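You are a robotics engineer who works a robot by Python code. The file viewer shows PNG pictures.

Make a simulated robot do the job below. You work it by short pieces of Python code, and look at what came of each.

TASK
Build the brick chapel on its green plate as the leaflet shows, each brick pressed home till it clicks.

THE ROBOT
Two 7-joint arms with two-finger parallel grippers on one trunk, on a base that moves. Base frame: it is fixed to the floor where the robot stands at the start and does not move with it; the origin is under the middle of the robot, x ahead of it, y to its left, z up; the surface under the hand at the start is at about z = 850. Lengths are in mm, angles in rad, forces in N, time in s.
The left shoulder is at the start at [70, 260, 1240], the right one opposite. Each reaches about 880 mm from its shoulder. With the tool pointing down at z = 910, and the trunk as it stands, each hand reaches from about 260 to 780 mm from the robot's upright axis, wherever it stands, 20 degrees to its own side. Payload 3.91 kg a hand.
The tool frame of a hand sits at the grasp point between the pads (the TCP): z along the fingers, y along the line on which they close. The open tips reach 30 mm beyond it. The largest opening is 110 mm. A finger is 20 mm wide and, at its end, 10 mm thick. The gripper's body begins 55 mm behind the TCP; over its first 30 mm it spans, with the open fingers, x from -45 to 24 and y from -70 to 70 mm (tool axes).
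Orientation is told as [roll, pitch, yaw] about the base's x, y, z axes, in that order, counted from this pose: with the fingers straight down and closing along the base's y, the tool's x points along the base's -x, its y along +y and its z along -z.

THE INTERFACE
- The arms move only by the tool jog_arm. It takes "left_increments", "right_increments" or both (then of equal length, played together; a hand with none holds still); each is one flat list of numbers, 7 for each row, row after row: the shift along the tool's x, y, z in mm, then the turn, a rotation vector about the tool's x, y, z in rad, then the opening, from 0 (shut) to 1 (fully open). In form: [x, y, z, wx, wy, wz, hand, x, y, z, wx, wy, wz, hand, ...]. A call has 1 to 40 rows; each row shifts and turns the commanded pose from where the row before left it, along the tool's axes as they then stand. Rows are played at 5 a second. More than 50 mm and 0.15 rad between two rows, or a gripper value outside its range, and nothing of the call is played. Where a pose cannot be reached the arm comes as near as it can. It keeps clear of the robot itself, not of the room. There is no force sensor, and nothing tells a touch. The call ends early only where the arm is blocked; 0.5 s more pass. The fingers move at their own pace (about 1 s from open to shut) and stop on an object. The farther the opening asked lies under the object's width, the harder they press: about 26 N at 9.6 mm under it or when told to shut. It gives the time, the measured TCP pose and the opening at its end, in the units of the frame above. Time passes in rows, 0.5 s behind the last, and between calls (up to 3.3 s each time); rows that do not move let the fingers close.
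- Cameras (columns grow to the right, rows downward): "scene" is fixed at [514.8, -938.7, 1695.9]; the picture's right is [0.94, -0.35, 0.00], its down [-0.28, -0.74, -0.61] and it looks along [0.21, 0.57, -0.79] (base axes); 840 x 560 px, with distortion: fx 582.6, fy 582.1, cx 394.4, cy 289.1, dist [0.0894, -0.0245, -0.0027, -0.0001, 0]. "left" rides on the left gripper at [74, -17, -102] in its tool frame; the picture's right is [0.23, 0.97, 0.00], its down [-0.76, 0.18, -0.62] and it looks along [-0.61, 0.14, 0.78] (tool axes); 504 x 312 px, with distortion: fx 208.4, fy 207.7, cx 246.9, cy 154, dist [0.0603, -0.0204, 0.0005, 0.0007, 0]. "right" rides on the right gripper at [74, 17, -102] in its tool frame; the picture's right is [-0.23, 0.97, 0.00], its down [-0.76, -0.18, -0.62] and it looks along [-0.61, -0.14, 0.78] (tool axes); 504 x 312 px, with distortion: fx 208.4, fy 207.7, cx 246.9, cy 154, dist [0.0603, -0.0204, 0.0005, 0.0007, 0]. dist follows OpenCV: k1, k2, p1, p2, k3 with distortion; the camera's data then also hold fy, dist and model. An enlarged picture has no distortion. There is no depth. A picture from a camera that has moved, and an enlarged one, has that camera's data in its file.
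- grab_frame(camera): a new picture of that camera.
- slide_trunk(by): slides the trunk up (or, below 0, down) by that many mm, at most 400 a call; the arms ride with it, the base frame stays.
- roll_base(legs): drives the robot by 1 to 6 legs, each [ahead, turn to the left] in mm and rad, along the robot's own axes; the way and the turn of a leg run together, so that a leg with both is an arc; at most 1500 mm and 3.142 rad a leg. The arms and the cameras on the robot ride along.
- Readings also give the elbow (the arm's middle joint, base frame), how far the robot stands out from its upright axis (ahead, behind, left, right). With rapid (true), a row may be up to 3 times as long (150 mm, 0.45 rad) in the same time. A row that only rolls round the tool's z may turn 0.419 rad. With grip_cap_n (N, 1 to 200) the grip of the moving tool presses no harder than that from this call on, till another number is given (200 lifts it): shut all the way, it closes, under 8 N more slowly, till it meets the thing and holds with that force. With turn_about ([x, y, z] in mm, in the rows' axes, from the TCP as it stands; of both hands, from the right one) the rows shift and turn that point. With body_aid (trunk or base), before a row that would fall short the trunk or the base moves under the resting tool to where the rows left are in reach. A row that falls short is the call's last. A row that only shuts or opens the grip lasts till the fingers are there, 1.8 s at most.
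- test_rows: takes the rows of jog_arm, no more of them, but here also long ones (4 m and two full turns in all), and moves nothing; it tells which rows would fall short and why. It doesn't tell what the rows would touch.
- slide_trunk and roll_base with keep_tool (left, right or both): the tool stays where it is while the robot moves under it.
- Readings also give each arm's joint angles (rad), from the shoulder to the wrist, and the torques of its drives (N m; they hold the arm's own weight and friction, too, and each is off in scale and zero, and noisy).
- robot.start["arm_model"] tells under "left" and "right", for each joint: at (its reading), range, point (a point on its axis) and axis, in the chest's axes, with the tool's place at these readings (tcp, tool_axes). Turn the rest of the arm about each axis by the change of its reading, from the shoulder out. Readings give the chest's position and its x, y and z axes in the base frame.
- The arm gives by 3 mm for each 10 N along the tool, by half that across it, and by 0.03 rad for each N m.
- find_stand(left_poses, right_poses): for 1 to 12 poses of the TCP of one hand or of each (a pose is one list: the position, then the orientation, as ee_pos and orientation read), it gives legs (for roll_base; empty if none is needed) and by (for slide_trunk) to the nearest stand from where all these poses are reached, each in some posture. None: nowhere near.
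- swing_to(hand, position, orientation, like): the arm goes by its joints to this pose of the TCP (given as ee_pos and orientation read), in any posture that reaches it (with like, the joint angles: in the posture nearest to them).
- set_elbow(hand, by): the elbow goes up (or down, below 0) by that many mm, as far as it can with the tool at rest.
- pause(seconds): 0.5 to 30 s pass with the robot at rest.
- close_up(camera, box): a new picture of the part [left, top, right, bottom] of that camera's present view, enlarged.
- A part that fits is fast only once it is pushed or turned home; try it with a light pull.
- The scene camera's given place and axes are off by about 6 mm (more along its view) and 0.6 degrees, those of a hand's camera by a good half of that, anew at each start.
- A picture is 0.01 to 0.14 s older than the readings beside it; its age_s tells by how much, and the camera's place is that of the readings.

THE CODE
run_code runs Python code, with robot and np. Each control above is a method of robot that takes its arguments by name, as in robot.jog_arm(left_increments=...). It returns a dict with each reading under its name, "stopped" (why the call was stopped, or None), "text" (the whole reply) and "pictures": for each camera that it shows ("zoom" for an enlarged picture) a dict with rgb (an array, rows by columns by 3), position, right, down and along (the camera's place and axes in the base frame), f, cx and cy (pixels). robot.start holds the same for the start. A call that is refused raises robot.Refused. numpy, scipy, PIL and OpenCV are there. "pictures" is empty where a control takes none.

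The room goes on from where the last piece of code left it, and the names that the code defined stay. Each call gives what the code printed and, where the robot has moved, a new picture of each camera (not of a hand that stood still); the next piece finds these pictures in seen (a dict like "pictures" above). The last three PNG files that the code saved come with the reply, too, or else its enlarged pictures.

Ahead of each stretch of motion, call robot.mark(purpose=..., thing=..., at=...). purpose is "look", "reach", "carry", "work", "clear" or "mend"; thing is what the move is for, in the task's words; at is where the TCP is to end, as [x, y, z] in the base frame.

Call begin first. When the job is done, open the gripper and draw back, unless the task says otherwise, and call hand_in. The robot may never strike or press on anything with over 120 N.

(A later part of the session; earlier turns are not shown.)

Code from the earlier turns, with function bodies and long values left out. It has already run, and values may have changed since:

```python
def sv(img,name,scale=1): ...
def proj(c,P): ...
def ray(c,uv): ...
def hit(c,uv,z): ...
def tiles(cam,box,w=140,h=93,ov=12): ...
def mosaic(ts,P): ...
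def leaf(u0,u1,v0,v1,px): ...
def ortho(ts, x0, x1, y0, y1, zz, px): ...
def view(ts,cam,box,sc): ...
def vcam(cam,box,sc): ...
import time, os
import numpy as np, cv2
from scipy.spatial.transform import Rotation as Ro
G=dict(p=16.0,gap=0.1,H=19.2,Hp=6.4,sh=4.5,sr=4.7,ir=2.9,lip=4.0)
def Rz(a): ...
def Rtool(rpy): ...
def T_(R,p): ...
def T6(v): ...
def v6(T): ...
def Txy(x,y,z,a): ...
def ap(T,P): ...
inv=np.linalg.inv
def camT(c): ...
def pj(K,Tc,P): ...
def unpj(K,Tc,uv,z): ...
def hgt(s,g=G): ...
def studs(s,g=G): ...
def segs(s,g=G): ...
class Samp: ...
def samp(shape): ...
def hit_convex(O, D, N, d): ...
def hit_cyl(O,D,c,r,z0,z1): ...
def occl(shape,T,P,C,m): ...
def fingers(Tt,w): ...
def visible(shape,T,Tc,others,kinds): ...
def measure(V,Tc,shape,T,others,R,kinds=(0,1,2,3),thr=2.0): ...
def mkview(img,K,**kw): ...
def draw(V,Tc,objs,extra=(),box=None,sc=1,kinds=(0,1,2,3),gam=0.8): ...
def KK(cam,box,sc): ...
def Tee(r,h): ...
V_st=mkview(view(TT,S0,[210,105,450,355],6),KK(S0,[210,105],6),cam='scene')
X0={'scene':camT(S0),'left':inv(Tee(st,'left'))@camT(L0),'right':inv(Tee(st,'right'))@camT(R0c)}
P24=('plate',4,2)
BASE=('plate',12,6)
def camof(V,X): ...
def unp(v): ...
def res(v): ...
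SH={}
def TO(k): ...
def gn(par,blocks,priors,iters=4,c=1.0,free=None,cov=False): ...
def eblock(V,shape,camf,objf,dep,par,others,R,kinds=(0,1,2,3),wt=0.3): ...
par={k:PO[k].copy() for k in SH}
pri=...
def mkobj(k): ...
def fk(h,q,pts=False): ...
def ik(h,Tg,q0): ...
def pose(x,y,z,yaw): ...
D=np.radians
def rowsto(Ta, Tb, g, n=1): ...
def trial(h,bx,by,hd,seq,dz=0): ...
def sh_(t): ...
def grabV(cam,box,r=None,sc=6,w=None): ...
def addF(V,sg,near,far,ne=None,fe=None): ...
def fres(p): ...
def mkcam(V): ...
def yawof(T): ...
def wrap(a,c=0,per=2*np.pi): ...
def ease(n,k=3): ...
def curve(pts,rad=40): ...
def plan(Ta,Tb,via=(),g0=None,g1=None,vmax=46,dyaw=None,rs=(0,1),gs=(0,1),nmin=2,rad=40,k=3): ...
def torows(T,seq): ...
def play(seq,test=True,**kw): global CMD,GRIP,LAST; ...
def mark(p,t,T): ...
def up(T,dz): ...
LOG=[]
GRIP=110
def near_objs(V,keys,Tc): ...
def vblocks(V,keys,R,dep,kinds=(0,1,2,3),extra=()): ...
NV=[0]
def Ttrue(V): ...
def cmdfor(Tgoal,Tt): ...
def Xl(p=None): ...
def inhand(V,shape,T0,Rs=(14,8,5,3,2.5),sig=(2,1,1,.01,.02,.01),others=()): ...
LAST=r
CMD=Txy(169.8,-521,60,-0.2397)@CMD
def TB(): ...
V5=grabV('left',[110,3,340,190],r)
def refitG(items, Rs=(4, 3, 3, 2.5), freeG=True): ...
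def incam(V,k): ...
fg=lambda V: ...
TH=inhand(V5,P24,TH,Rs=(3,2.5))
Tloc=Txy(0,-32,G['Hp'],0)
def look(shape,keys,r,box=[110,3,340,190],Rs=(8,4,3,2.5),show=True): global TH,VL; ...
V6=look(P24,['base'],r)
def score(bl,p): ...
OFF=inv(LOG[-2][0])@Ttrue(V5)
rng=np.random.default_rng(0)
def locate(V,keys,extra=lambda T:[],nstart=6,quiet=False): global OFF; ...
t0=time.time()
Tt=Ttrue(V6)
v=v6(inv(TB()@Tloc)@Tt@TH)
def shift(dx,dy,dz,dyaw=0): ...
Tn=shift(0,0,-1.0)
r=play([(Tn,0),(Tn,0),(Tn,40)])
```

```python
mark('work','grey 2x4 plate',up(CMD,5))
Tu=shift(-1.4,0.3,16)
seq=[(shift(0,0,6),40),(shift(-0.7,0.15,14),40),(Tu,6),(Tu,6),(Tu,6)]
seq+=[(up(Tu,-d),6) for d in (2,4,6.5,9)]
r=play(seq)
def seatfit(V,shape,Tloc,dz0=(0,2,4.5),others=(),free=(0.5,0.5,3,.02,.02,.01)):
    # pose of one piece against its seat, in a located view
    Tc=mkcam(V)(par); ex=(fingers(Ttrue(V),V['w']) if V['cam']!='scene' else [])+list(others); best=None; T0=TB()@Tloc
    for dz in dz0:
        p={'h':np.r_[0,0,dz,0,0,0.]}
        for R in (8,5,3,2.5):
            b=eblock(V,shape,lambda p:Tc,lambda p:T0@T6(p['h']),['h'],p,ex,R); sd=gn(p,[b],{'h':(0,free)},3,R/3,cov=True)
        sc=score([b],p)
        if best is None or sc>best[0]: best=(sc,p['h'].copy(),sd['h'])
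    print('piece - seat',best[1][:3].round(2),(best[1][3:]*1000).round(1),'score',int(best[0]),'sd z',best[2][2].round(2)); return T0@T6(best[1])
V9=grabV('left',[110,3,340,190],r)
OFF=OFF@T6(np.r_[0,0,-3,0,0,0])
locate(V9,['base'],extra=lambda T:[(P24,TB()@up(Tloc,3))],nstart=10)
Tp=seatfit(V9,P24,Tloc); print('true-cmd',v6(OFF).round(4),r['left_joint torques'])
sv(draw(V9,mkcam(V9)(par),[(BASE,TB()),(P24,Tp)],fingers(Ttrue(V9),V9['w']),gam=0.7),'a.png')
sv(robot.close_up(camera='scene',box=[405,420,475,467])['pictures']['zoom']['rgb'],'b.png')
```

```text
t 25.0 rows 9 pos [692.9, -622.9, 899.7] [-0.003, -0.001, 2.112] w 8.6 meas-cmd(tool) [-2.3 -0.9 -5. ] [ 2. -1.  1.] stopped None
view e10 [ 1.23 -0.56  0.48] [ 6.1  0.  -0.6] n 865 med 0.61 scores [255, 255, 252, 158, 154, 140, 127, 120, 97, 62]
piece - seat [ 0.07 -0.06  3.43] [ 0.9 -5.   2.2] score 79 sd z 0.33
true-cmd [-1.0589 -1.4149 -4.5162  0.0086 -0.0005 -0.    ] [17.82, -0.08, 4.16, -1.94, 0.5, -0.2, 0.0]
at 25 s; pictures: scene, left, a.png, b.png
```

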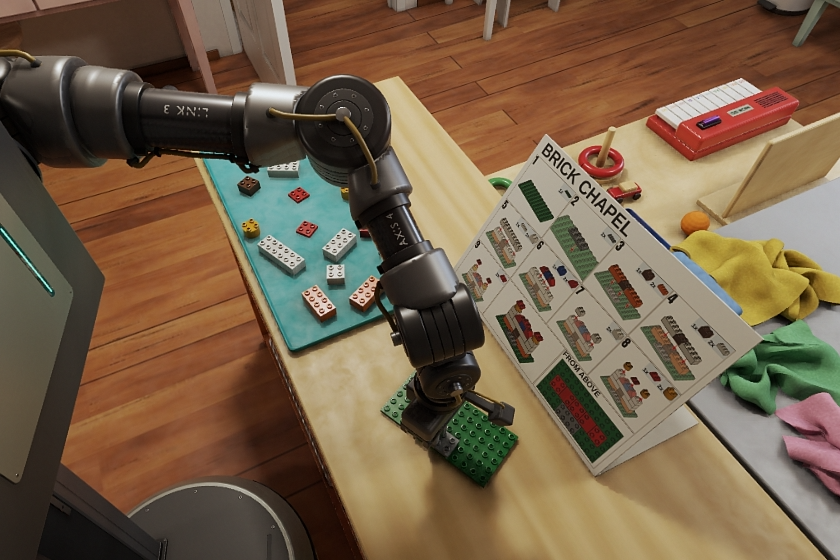

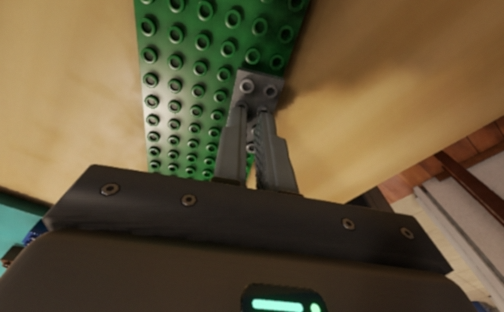

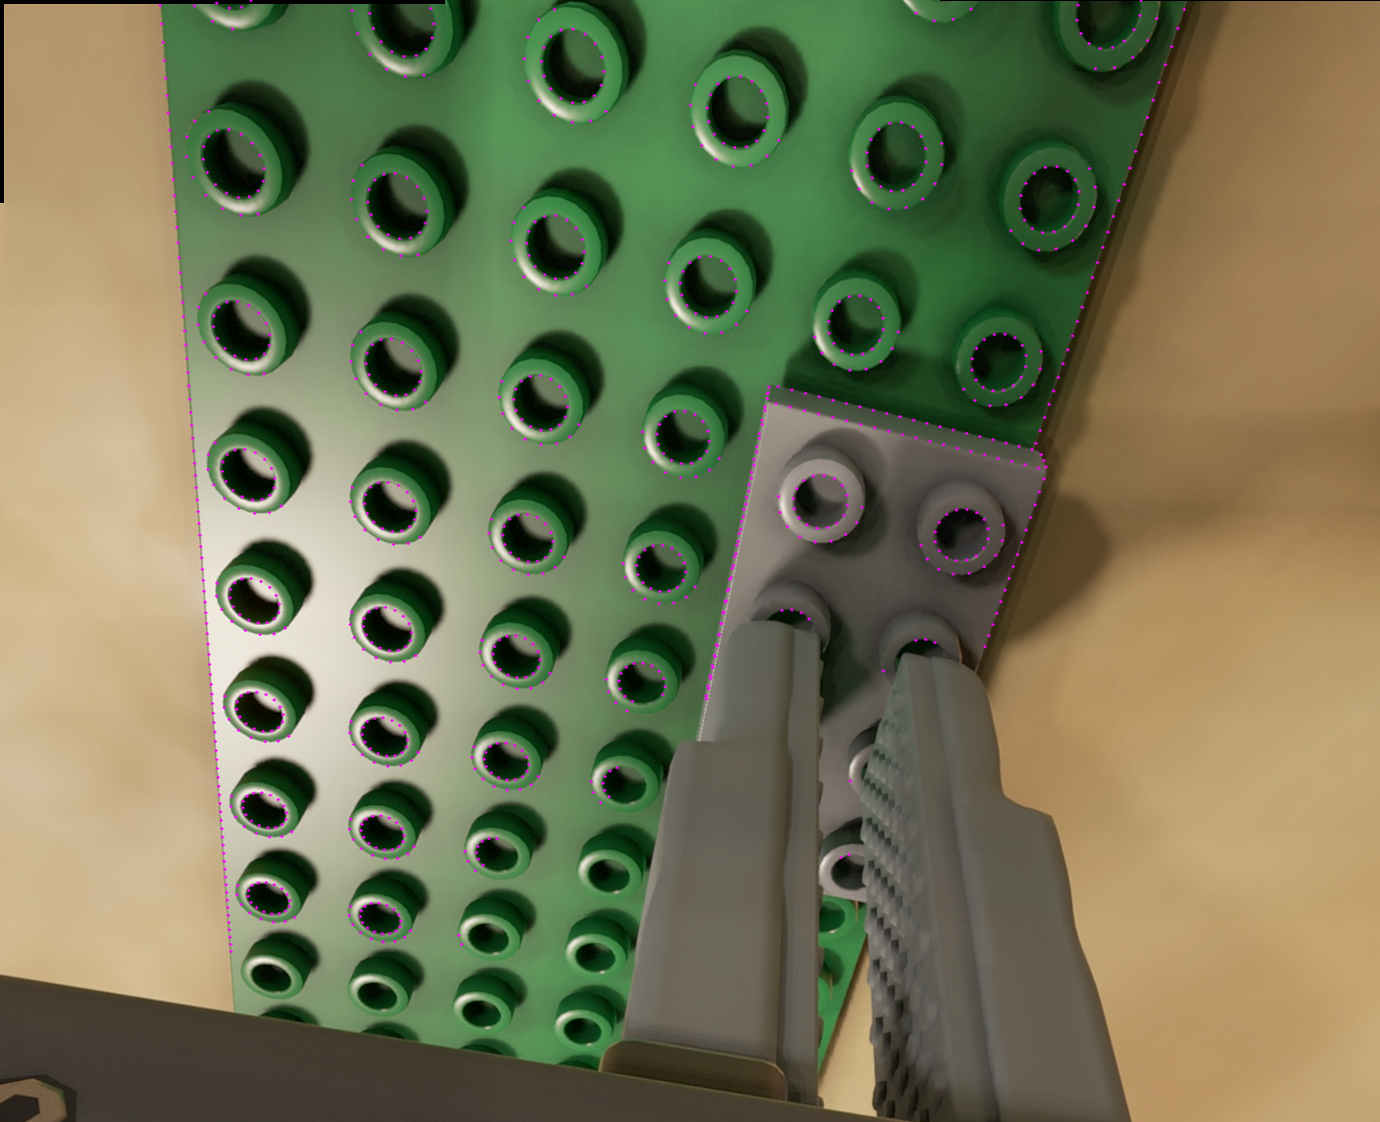

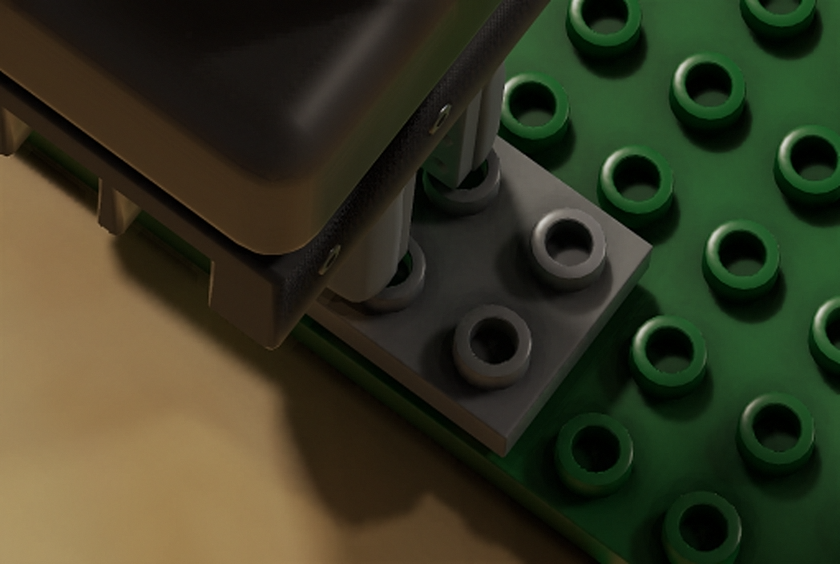

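```python
T0_=CMD.copy()
r=play([(up(T0_,-d),6) for d in (2,4,6.5)])
V10=grabV('left',[110,3,340,190],r)
OFF=OFF@T6(np.r_[0,0,-4,0,0,0])
locate(V10,['base'],extra=lambda T:[(P24,TB()@up(Tloc,2))],nstart=10)
Tp=seatfit(V10,P24,Tloc); print('true-cmd',v6(OFF).round(4),r['left_joint torques'])
sv(draw(V10,mkcam(V10)(par),[(BASE,TB()),(P24,Tp)],fingers(Ttrue(V10),V10['w']),gam=0.7),'a.png')
sv(robot.close_up(camera='scene',box=[405,420,475,467])['pictures']['zoom']['rgb'],'b.png')
```

```text
t 26.5 rows 3 pos [693.5, -622.7, 897.6] [-0.005, -0.001, 2.111] w 10.1 meas-cmd(tool) [-2.2 -1.5 -9.4] [ 4. -1.  2.] stopped None
view e11 [1.11 0.42 1.57] [ 4.9  2.7 -1.2] n 857 med 0.61 scores [253, 158, 158, 158, 155, 151, 146, 132, 131, 100]
piece - seat [ 0.05 -0.01  0.31] [ 2.2 -2.7  0.7] score 85 sd z 0.26
true-cmd [-1.0441 -1.0563 -7.828   0.0094  0.0021  0.0004] [14.48, 0.03, 3.05, -2.58, 1.07, -0.46, -0.05]
at 26 s; pictures: scene, left, a.png, b.png
```

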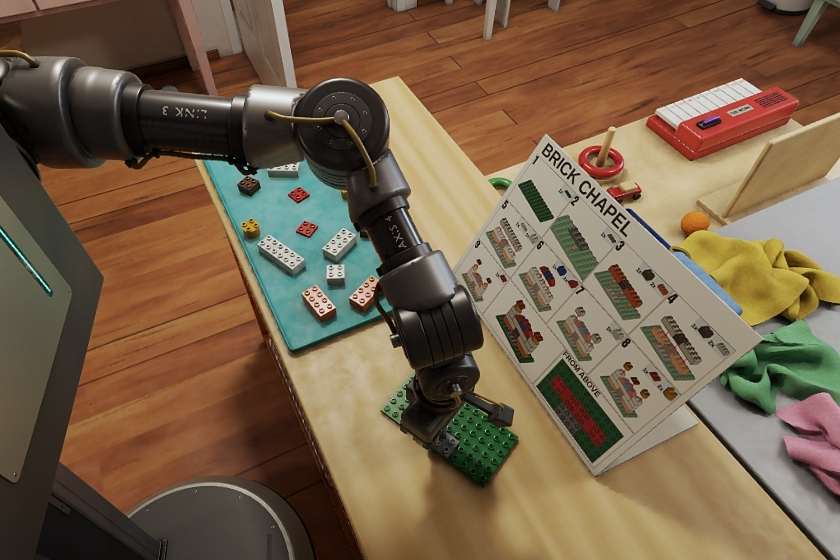

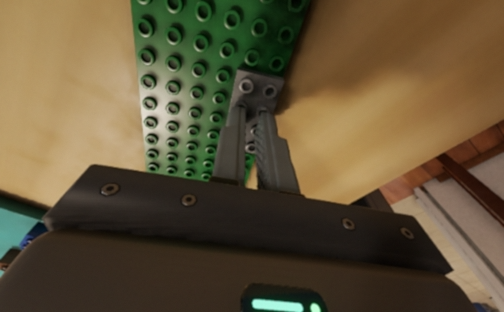

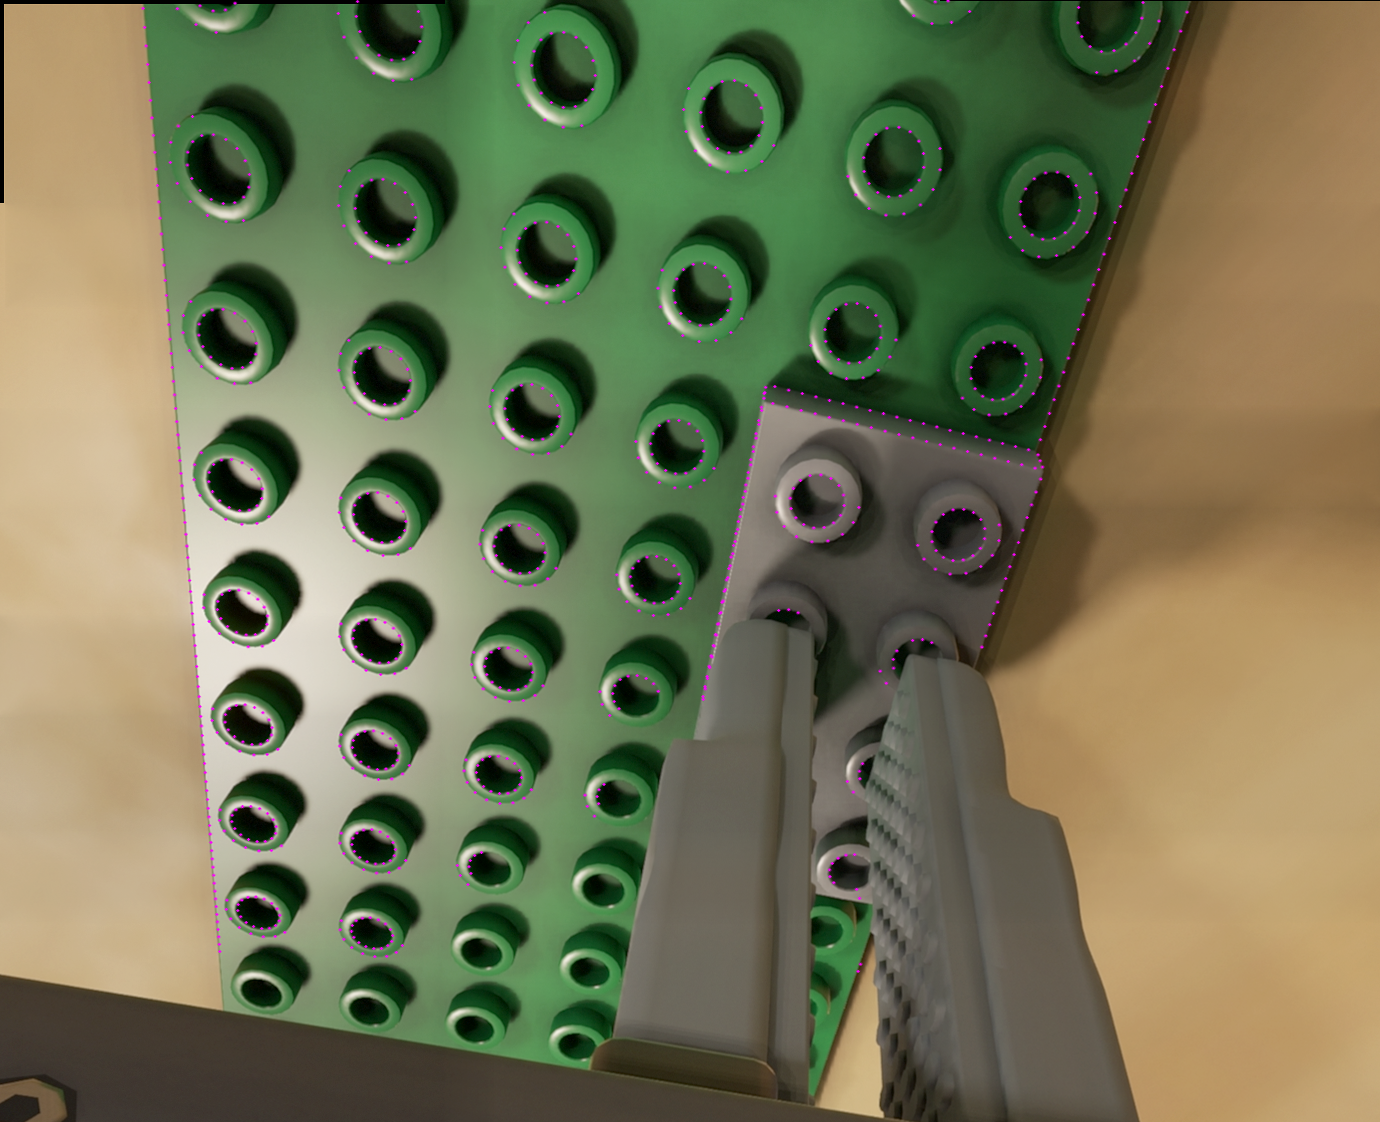

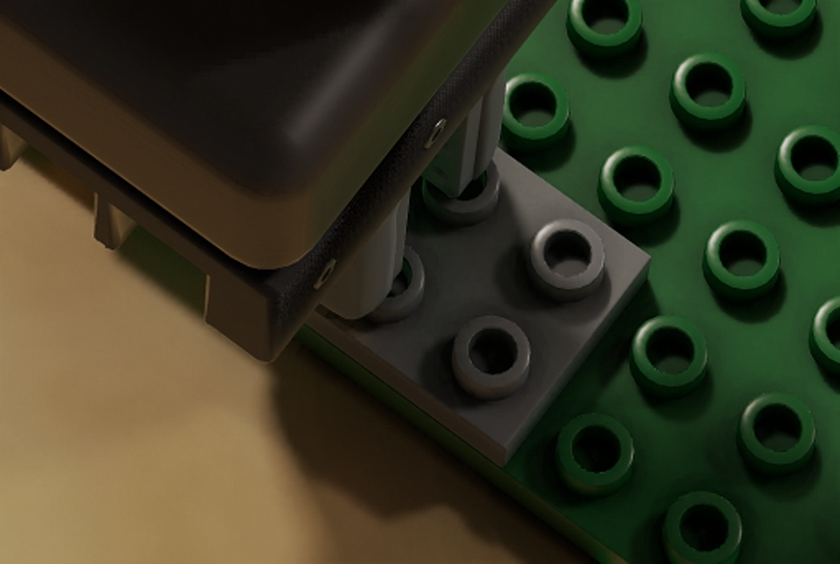

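```python
def force(r,r0):
    q=np.array(r['left_joint angles']); T=fk('left',q); J=np.array([(fk('left',q+np.eye(7)[i]*1e-5)[:3,3]-T[:3,3])/1e-5 for i in range(7)])/1000
    d=np.array(r['left_joint torques'])-np.array(r0['left_joint torques'])
    return np.linalg.lstsq(J,d,rcond=None)[0].round(1)
rfree=[l[2] for l in LOG if abs(l[2]['time_s']-20.9)<0.05][0]
print(force(LOG[-2][2],rfree),force(LOG[-1][2],rfree))
T0_=CMD.copy()
r=play([(up(T0_,-d),6) for d in (2.5,5)])
V11=grabV('left',[110,3,340,190],r)
OFF=OFF@T6(np.r_[0,0,-5,0,0,0])
locate(V11,['base'],extra=lambda T:[(P24,TB()@up(Tloc,0))],nstart=10)
Tp=seatfit(V11,P24,Tloc); print('true-cmd',v6(OFF).round(4),force(r,rfree))
sv(robot.close_up(camera='scene',box=[405,420,475,467])['pictures']['zoom']['rgb'],'b.png')
```

```text
[  0.7  -1.6 -10.6] [  3.7  -3.3 -20.2]
t 27.3 rows 2 pos [693.0, -626.0, 895.6] [-0.006, 0.0, 2.112] w 7.5 meas-cmd(tool) [  0.4   0.7 -12.4] [5. 0. 1.] stopped None
view e12 [-1.19 -0.92 -0.31] [ 5.3 -0.5  1.2] n 885 med 0.6 scores [258, 257, 256, 256, 256, 255, 235, 159, 113, 81]
piece - seat [ 0.09 -0.02  0.24] [-0.6 -4.3  1.5] score 90 sd z 0.36
true-cmd [ -0.7726  -0.2609 -12.7102   0.0108  -0.       0.0018] [  3.3  -3.8 -29.4]
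at 27 s; pictures: scene, b.png
```

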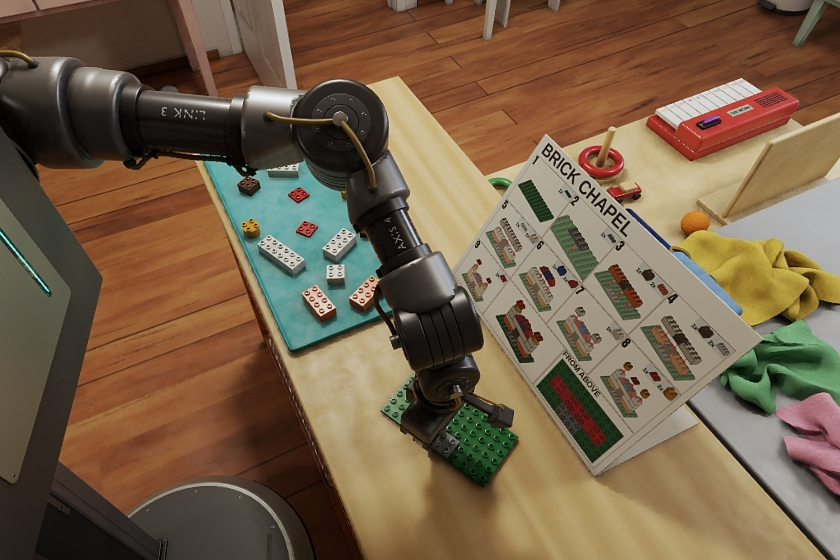

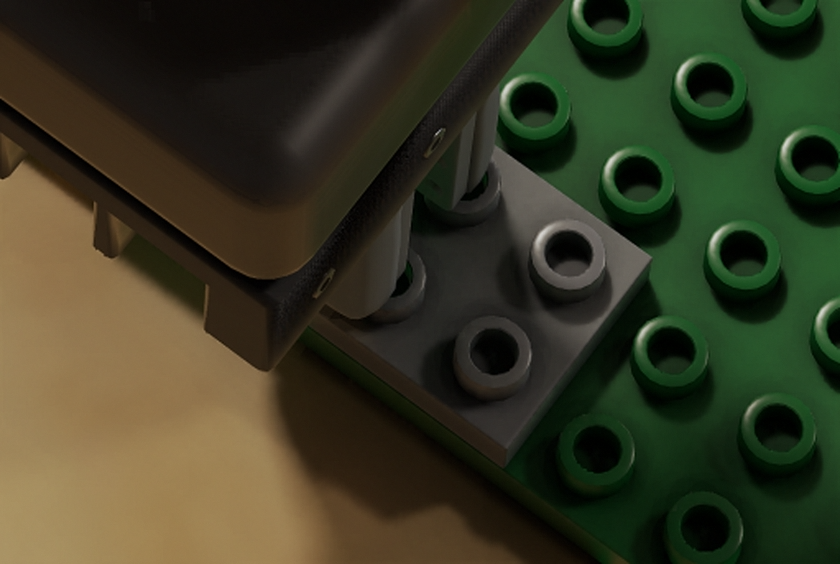

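```python
print('tip over stud top',(inv(Tp)@Ttrue(V11)@np.array([0,0,30,1]))[2]-G['Hp']-G['sh'])
LOC={'grey':Txy(0,-32,G['Hp']+0.25,0)}
TRAY=[k for k in SH if k not in('base','grey')]
def mkobj(k):
    if k=='base': return lambda p:Txy(p[k][0],p[k][1],p['zb'][0],p[k][2])
    if k in LOC:
        L=LOC[k]; return lambda p:Txy(p['base'][0],p['base'][1],p['zb'][0],p['base'][2])@L
    return lambda p:Txy(p[k][0],p[k][1],p['zt'][0],p[k][2])
def vblocks(V,keys,R,dep,kinds=(0,1,2,3),extra=()):
    ks=near_objs(V,keys,mkcam(V)(par)) if 'base' not in keys else list(keys)
    ex=(fingers(Ttrue(V) if 'e' in V else V['Tt'],V['w']) if V['cam']!='scene' else [])+list(extra); bl=[]
    for k in ks:
        oth=[(SH[j],mkobj(j)(par)) for j in ks if j!=k]+ex
        b=eblock(V,SH[k],mkcam(V),mkobj(k),list(dep)+(['base','zb'] if (k=='base' or k in LOC) else [k,'zt']),par,oth,R,kinds)
        if len(b[2])>10: bl.append(b)
    return bl
# tray rim from the scene picture
Xs=X0['scene']@T6(par['scene'])
rim=unpj(V_st['K'],Xs,np.array([(100,240),(680,68),(712,80),(1395,1075),(1385,1110),(510,1468),(480,1450),(255,955)],float),par['zt'][0]+8); print(rim.round())
def outline(k):
    s=SH[k]; a,b=s[1]*8,s[2]*8; t=np.linspace(-1,1,25)
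    P=np.array([(a*x,b*y,0) for x in t for y in(-1,1)]+[(a*x,b*y,0) for y in t for x in(-1,1)]) if s[0]!='round' else np.array([(16*np.cos(x),16*np.sin(x),0) for x in t*np.pi])
    return ap(mkobj(k)(par),P)
def rimpts():
    o=[]
    for i in (0,2,4,6): o.append(rim[i]+np.linspace(-2,3,900)[:,None]*(rim[i+1]-rim[i]))
    return np.concatenate(o)
def clearance(k,yaw,keys,w=43):
    T=inv(Txy(par[k][0],par[k][1],0,yaw)); out=[]
    for j in [j for j in keys if j!=k]+['rim']:
        P=ap(T,outline(j) if j!='rim' else rimpts()); dx=np.maximum(abs(P[:,0])-10.5,0); dy=np.maximum(np.maximum(abs(P[:,1])-(w/2+11),14-abs(P[:,1])),0)
        out.append((round(float(np.hypot(dx,dy).min()-(3 if j=='rim' else 0)),1),j))
    return min(out)
order=['or1','br2','or2','w24b','br1','w24a','w22d','w26','w22c','slA','blue','slB','w22b','w22a','y2','rp3','y1','rp2','rp1']
left=list(TRAY)
for k in order:
    per=np.pi/2 if SH[k][1]==2 and SH[k][0]!='slope' else np.pi
    ys=sorted(set(round(float(np.degrees(wrap(par[k][2]+i*per,D(165)))),1) for i in range(4)))
    print(k,par[k][:2].round(),[(y,clearance(k,D(y),left)) for y in ys if 55<y<275]); left.remove(k)
```

```text
tip over stud top 0.6490453324522187
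[[ 528.  176.  862.]
 [ 759.  198.  862.]
 [ 768.  186.  862.]
 [ 820. -360.  862.]
 [ 812. -371.  862.]
 [ 535. -399.  862.]
 [ 529. -390.  862.]
 [ 508. -189.  862.]]
or1 [ 599. -322.] [(106.0, (20.7, 'w22d'))]
br2 [ 758. -252.] [(114.0, (14.1, 'rim')), (204.0, (17.0, 'slB'))]
or2 [ 686. -332.] [(212.7, (14.5, 'rim'))]
w24b [ 674. -203.] [(214.7, (30.0, 'w22d'))]
br1 [548.  19.] [(126.6, (17.1, 'w24a')), (216.6, (32.6, 'rim'))]
w24a [628.  45.] [(158.3, (31.8, 'rp2'))]
w22d [ 646. -270.] [(73.1, (33.1, 'w26')), (163.1, (45.9, 'w26')), (253.1, (33.1, 'w26'))]
w26 [ 564. -188.] [(118.9, (19.4, 'rim'))]
w22c [735. -15.] [(108.7, (14.9, 'rim')), (198.7, (0.0, 'w22b'))]
slA [696. 129.] [(60.2, (6.0, 'rp1')), (240.2, (6.0, 'rp1'))]
blue [ 754. -344.] [(89.2, (15.6, 'rim')), (179.2, (-3.0, 'rim')), (269.2, (15.6, 'rim'))]
slB [ 739. -182.] [(157.5, (35.9, 'rim'))]
w22b [711.  34.] [(67.5, (34.4, 'rim')), (157.5, (34.0, 'rp1')), (247.5, (34.4, 'rim'))]
w22a [621. 147.] [(123.6, (10.0, 'rim')), (213.6, (1.0, 'rim'))]
y2 [ 526. -103.] [(109.4, (-3.0, 'rim')), (199.4, (6.0, 'rim'))]
rp3 [ 628. -135.] [(132.4, (50.3, 'rp2')), (222.4, (49.2, 'rp2'))]
y1 [735. -69.] [(102.7, (20.7, 'rim')), (192.7, (39.8, 'rim'))]
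rp2 [638. -36.] [(113.7, (107.6, 'rim')), (203.7, (121.8, 'rim'))]
rp1 [751. 111.] [(86.6, (-3.0, 'rim')), (176.6, (5.4, 'rim')), (266.6, (-3.0, 'rim'))]
at 27 s; pictures: none, as the robot has not moved
```

```python
TIP=30.65
OFFW={'tray':np.array([1.5,1.0,0.2]),'plate':ap(T_(Rtool([0,0,D(121)]),[0,0,0]),[-1.0,-1.8,-0.3])}
def topz(): return max([ (TB()@LOC[k])[2,3]+hgt(SH[k])+4.5 for k in LOC]+[par['zt'][0]+24])
def go_pick(k,yawd,tip,name,w=43,rise=None):
    global HELD
    yaw=wrap(par[k][2],D(yawd),np.pi/2); Tg=pose(par[k][0],par[k][1],par['zt'][0]+TIP+tip,yaw); Tc=Tg.copy(); Tc[:3,3]-=OFFW['tray']
    z1=max(topz()+TIP+45,CMD[2,3]+55); z2=Tc[2,3]+75
    via=[np.r_[CMD[:2,3],z1],np.r_[Tc[:2,3],z2]]
    L=(z1-CMD[2,3])+np.linalg.norm(via[1]-via[0])+75
    seq=plan(CMD,Tc,via,GRIP,w,dyaw=wrap(yaw,D(165))-wrap(yawof(CMD),D(165)),rs=((z1-CMD[2,3])*0.7/L,1-45/L),gs=(0.15,0.5),k=4,rad=35)
    mark('reach',name,Tg); r=play(seq); HELD=k
    return check_pick(k,r)
def check_pick(k,r):
    global OFF,VL,TH
    V=VL=grabV('left',[60,3,400,190],r)
    OFF=T_(np.eye(3),CMD[:3,:3].T@OFFW['tray'])
    locate(V,TRAY); Tt=Ttrue(V); ow=Tt[:3,3]-CMD[:3,3]
    Tk=mkobj(k)(par); n=int(round(wrap(par[k][2]-(yawof(Tt)+np.pi))/(np.pi/2)))
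    if SH[k][0]!='slope': Tk=Tk@Txy(0,0,0,-n*np.pi/2)
    TH=inv(Tt)@Tk
    TH=inhand(V,SH[k],TH,Rs=(6,4,3,2.5),sig=(1,1,0.3,.003,.003,.01))
    print('offw',ow.round(2),'tip over floor',round(TH[2,3]-TIP,2)); OFFW['tray']=0.5*OFFW['tray']+0.5*ow
    sv(draw(V,mkcam(V)(par),[(SH[j],mkobj(j)(par)) for j in near_objs(V,TRAY,mkcam(V)(par))],fingers(Tt,V['w']),gam=0.7,sc=0.6),'a.png')
def scene_plate(fit=True,last=None,box=[365,345,535,500]):
    global VS
    V=VS=grabV('scene',box); keys=['base']+list(LOC); b0=par['base'].copy()
    for R in (9,6,4,2.5,2.5):
        bl=vblocks(V,keys,R,[]); gn(par,bl,{},3,R/3,free=['base'])
    r=np.concatenate([b[0](par) for b in bl]); print('plate',par['base'].round(3),'moved',(par['base']-b0).round(3),'med',np.median(abs(r)).round(2))
    if last: seatfit(V,SH[last],LOC[last],dz0=(0,2),others=[(SH[j],mkobj(j)(par)) for j in keys if j!=last],free=(0.1,0.1,3,.002,.005,.003))
    sv(V['img'],'b.png')
go_pick('or1',106,7.5,'orange 2x4 brick')
scene_plate(last='grey')
```

```text
t 30.7 rows 14 pos [596.4, -321.3, 893.8] [0.001, 0.001, 1.855] w 43.4 meas-cmd(tool) [-1.7  0.5 -1.8] [-1.  1. -5.] stopped None
view e13 [-0.9  -1.09  0.32] [-1.6  1.5  1.4] n 789 med 0.41 scores [353, 353, 352, 123, 115, 112]
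in hand [ 2.03 -1.2  39.34] [ 2.5 -1.8  4.5] n 419 med 0.4 sd [0.07 0.04 0.1 ] [2.  1.7 1. ]
offw [-0.13  2.68  1.45] tip over floor 8.69
plate [ 722.673 -606.284   -1.031] moved [ 0.298  0.871 -0.   ] med 0.27
piece - seat [-0.01 -0.01  0.14] [-0.2  0.   0.4] score 204 sd z 0.25
at 31 s; pictures: scene, right, left, a.png, b.png
```

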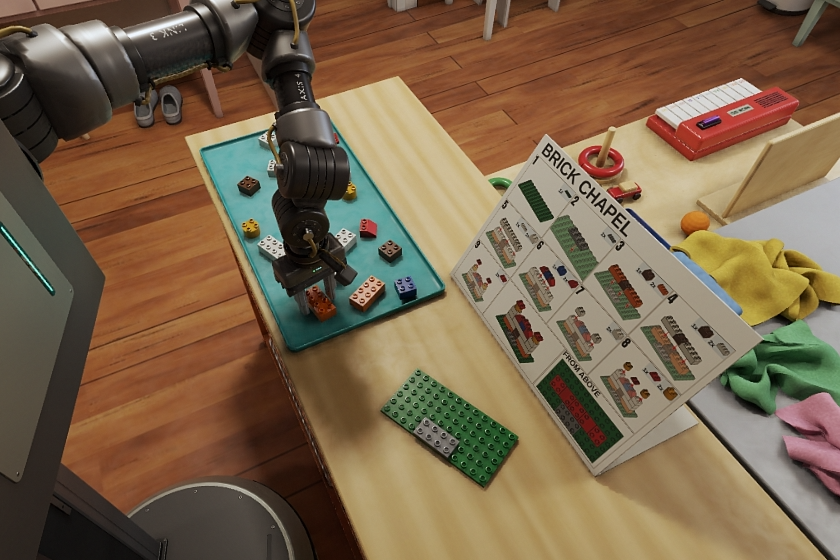

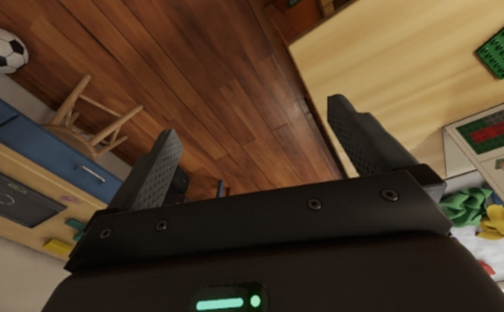

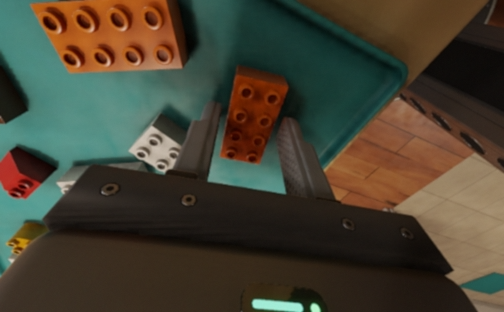

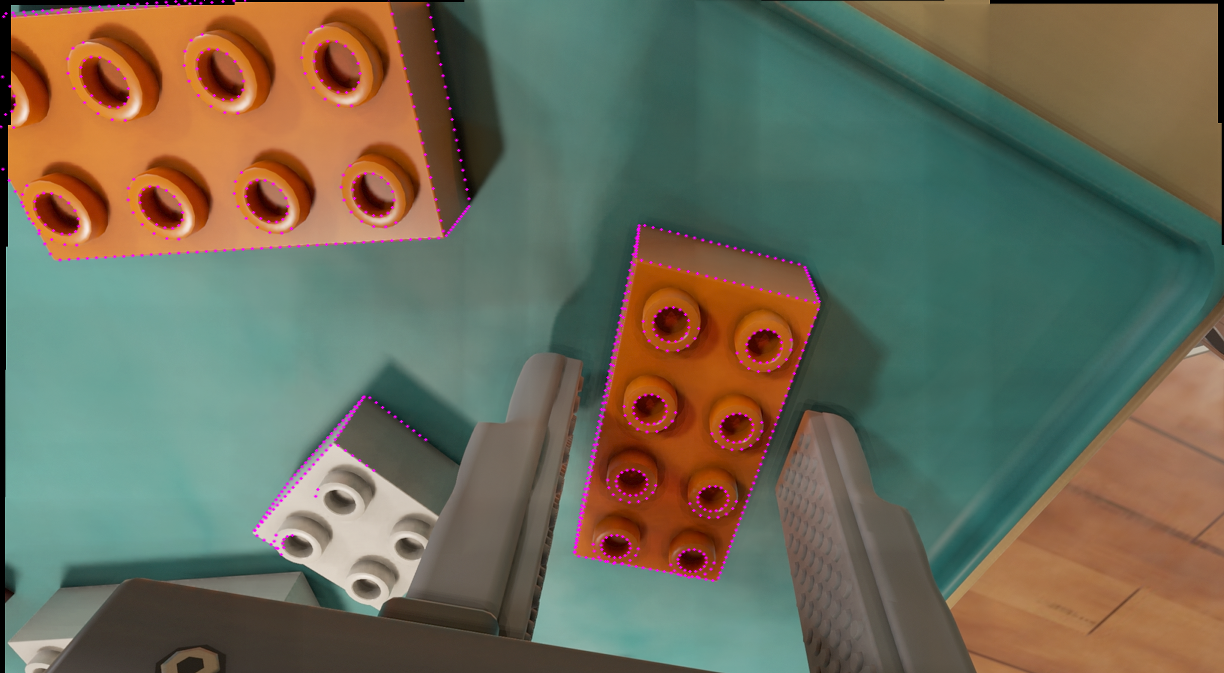

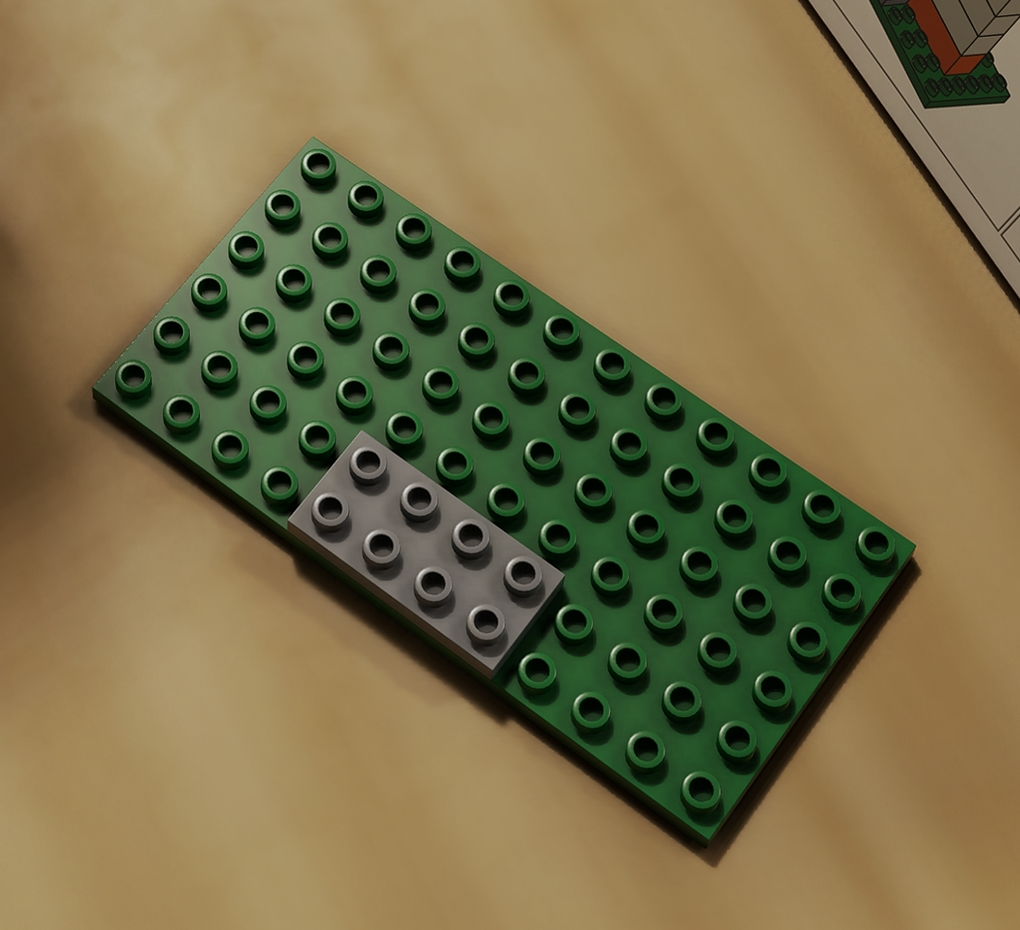

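```python
Z0=G['Hp']+0.3; HB=19.2
def close_on(tip,cap=200):
    global TH
    d=np.r_[TH[0,3],TH[1,3],TH[2,3]-TIP-tip]; seq=[]; T=CMD
    if abs(d[0])>1 or abs(d[1])>1.5 or abs(d[2])>0.5:
        T=CMD@T_(np.eye(3),d); seq.append((T,GRIP)); TH=T_(np.eye(3),-d)@TH
    r=play(seq+[(T,0)],grip_cap_n=cap)
    TH[1,3]=-0.12
    return r
def carry(k,L,name,du=0,dv=0,h=9):
    global Tloc,TH,RF
    Tloc=L; TRAY.remove(k)
    V=grabV('left',[190,30,320,190],LAST); TH=inhand(V,SH[k],TH,Rs=(10,6,4,3,2.5))
    goal=TB()@T_(np.eye(3),[du,dv,h])@L@inv(TH)
    Tc=pose(*(goal[:3,3]-OFFW['plate']),yawof(goal))
    below=TH[2,3]
    z1=CMD[2,3]+70; z2=max(Tc[2,3]+65,topz()+below+40)
    via=[np.r_[CMD[:2,3],z1],np.r_[Tc[:2,3],z2]]
    Ln=70+np.linalg.norm(via[1]-via[0])+z2-Tc[2,3]
    seq=plan(CMD,Tc,via,0,0,dyaw=wrap(yawof(Tc),D(165))-wrap(yawof(CMD),D(165)),rs=(40/Ln,1-(z2-Tc[2,3])*0.8/Ln),k=4,rad=32)
    mark('carry',name,TB()@L@inv(TH)); RF=play(seq)
    v=look2(RF); ow=Ttrue(VL)[:3,3]-CMD[:3,3]; print('offw',ow.round(2)); OFFW['plate']=0.4*OFFW['plate']+0.6*ow
    return v
def look2(r,dz=0,Rs=(6,4,3,2.5),first=None,ns=8):
    global TH,VL,OFF,ERR
    k=HELD; V=VL=grabV('left',[100,3,380,190],r)
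    TH=inhand(V,SH[k],TH,Rs=Rs)
    if r is RF: OFF=T_(np.eye(3),CMD[:3,:3].T@OFFW['plate'])
    OFF=OFF@T6(np.r_[0,0,dz,0,0,0])
    keys=['base']+list(LOC)
    locate(V,keys,extra=lambda T:[(SH[k],T@TH)],nstart=ns)
    Tt=Ttrue(V); E=inv(TB())@Tt@TH; ERR=np.r_[E[:3,3]-Tloc[:3,3],Ro.from_matrix(E[:3,:3]@Tloc[:3,:3].T).as_rotvec()]
    print('BRICK - SEAT',ERR[:3].round(2),(ERR[3:]*1000).round(1),'true-cmd',v6(OFF)[:3].round(2),(v6(OFF)[3:]*1000).round(1),'F',force(r,RF))
    sv(draw(V,mkcam(V)(par),[(SH[j],mkobj(j)(par)) for j in keys]+[(SH[k],Tt@TH)],fingers(Tt,V['w']),gam=0.7,sc=0.8),'a.png')
    return ERR
close_on(8)
carry('or1',Txy(-48,0,Z0,0),'orange 2x4 brick',h=9.5)
```

```text
t 31.6 rows 2 pos [598.5, -322.8, 893.0] [-0.001, 0.001, 1.857] w 30.5 meas-cmd(tool) [-1.7  0.1 -1.7] [ 1.  1. -7.] stopped None
in hand [-0.09 -0.13 38.41] [ 3.  -0.9  5.3] n 322 med 0.38 sd [0.1  0.07 0.13] [3.3 2.3 1.4]
t 34.5 rows 12 pos [697.3, -566.1, 904.0] [-0.007, 0.0, 2.119] w 30.5 meas-cmd(tool) [-0.6 -0.7 -1.5] [ 7. -0. -3.] stopped None
in hand [-0.16 -0.1  38.47] [ 3.3 -2.1  5.3] n 320 med 0.39 sd [0.09 0.08 0.13] [3.4 2.4 1.4]
view e14 [-0.02 -0.84  1.11] [-0.  -1.   2.5] n 801 med 0.55 scores [273, 272, 180, 179, 129, 102, 99, 86]
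BRICK - SEAT [0.26 0.12 9.52] [10.2  3.2  0.3] true-cmd [-0.59 -1.57 -0.38] [ 7.  -1.  -0.2] F [0. 0. 0.]
offw [1.04 1.32 0.38]
at 34 s; pictures: scene, left, a.png
```

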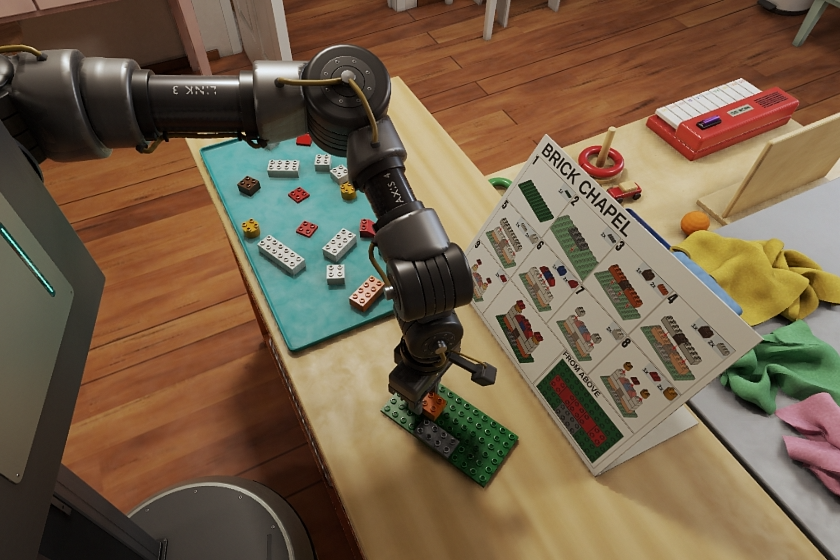

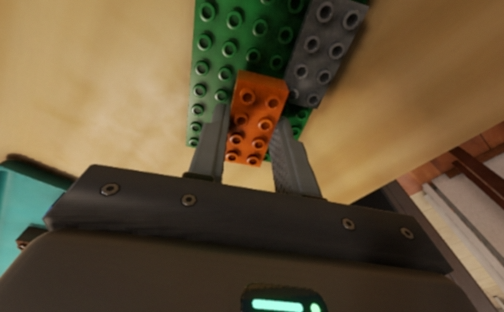

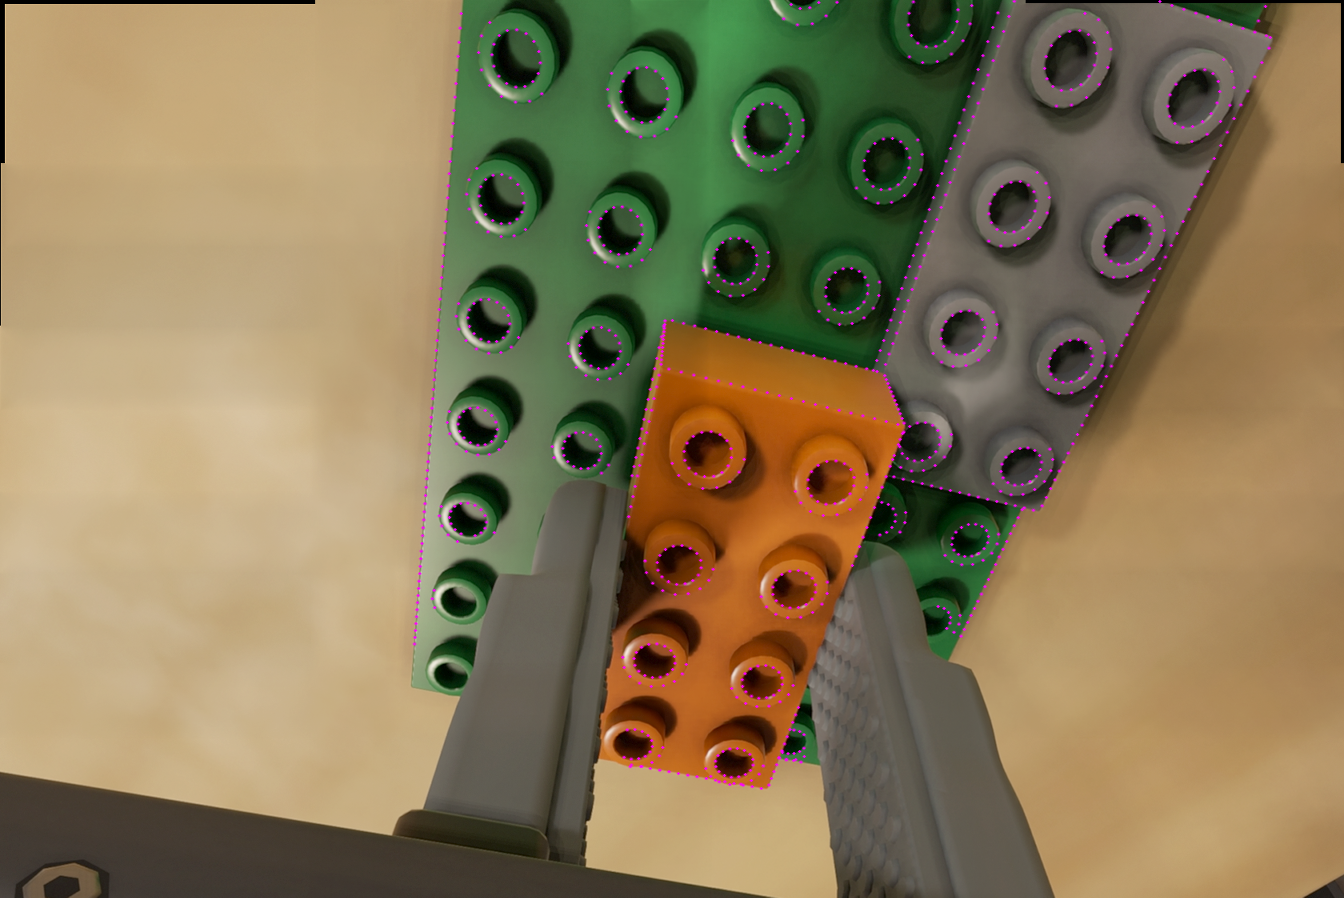

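```python
def settle(z=5.2,yaw=True):
    d=-ERR[:3]+[0,0,z]; dy=-ERR[5] if (yaw and abs(ERR[5])>0.004) else 0
    T1=shift(d[0],d[1],d[2]*0.3,dy); T2=shift(d[0],d[1],d[2],dy)
    r=play([(T1,0),(T2,0)]); return look2(r)
settle()
```

```text
t 35.2 rows 2 pos [696.7, -566.5, 897.7] [-0.007, 0.0, 2.119] w 30.5 meas-cmd(tool) [-0.3 -0.1  0.5] [ 7. -0. -3.] stopped None
in hand [-0.17 -0.07 38.52] [ 2.9 -2.2  4.9] n 319 med 0.37 sd [0.09 0.08 0.13] [3.4 2.4 1.4]
view e15 [-1.09 -1.18  0.02] [ 0.5 -1.3  2.1] n 788 med 0.59 scores [267, 266, 266, 266, 266, 115, 110, 76]
BRICK - SEAT [-0.8  -0.29  4.27] [10.4  3.5  1. ] true-cmd [-1.37 -1.3   0.5 ] [ 7.5 -1.3 -0.5] F [-1.2  0.5  2.5]
at 35 s; pictures: scene, left, a.png
```

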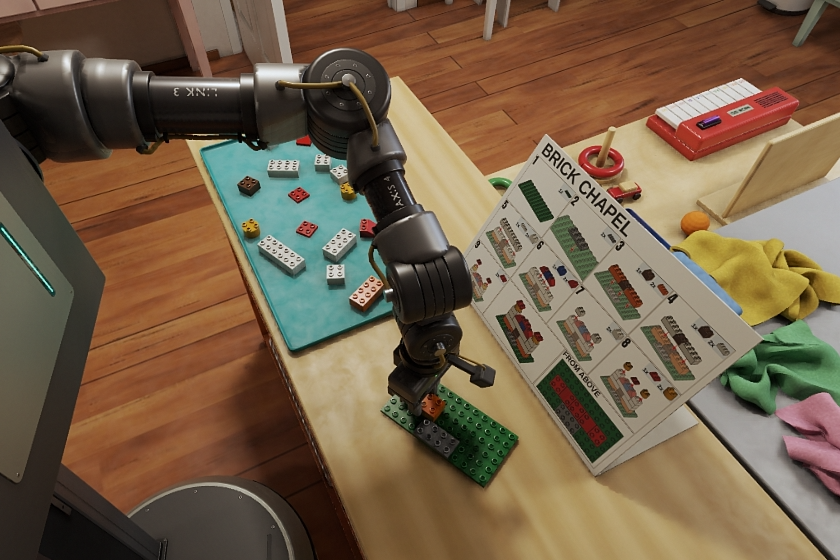

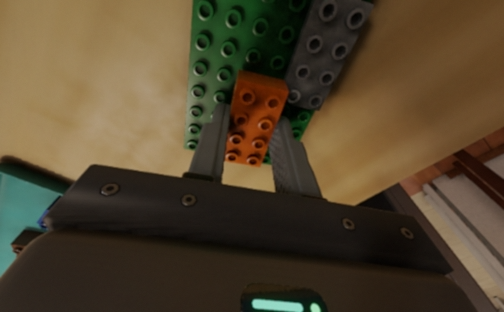

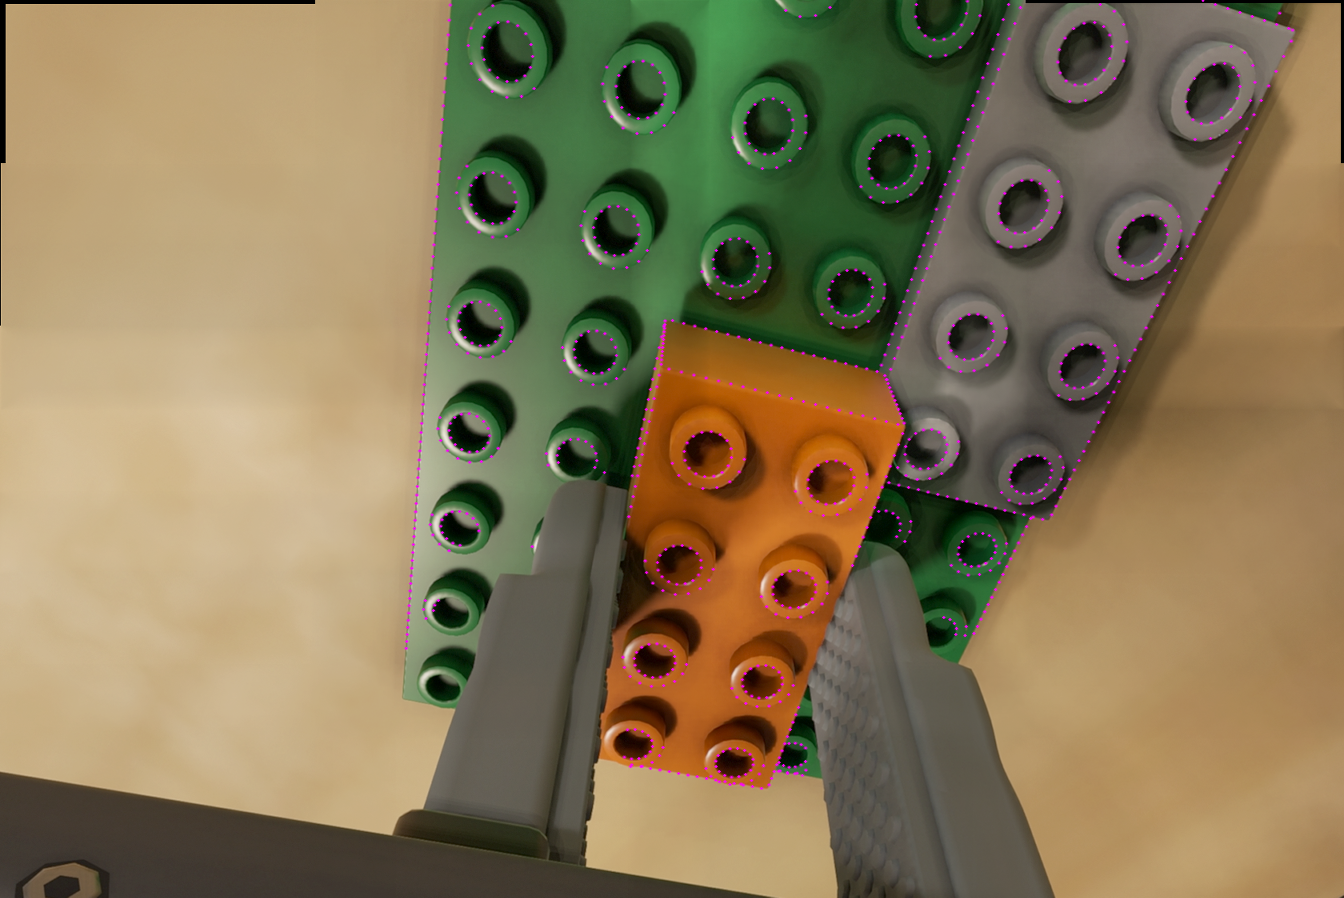

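```python
def centre(z=None):
    dz=0 if z is None else z-ERR[2]
    T=shift(-ERR[0],-ERR[1],dz,-ERR[5] if abs(ERR[5])>0.005 else 0); r=play([(T,0)]); return look2(r)
centre(4.5)
```

```text
t 35.6 rows 1 pos [698.0, -566.9, 898.8] [-0.007, 0.0, 2.119] w 30.5 meas-cmd(tool) [-0.1 -0.7 -0.4] [ 7. -0. -3.] stopped None
in hand [-0.18 -0.07 38.49] [ 2.9 -2.3  5. ] n 321 med 0.36 sd [0.09 0.08 0.13] [3.5 2.4 1.4]
view e16 [-1.23 -0.95  0.35] [-0.1 -0.4  1.7] n 789 med 0.56 scores [268, 268, 268, 267, 109, 94, 91, 50]
BRICK - SEAT [0.09 0.37 5.06] [9.8 2.8 1.4] true-cmd [-1.29 -1.69 -0.03] [ 6.9 -0.4 -1. ] F [-1.1  0.8  3.3]
at 36 s; pictures: scene, a.png
```

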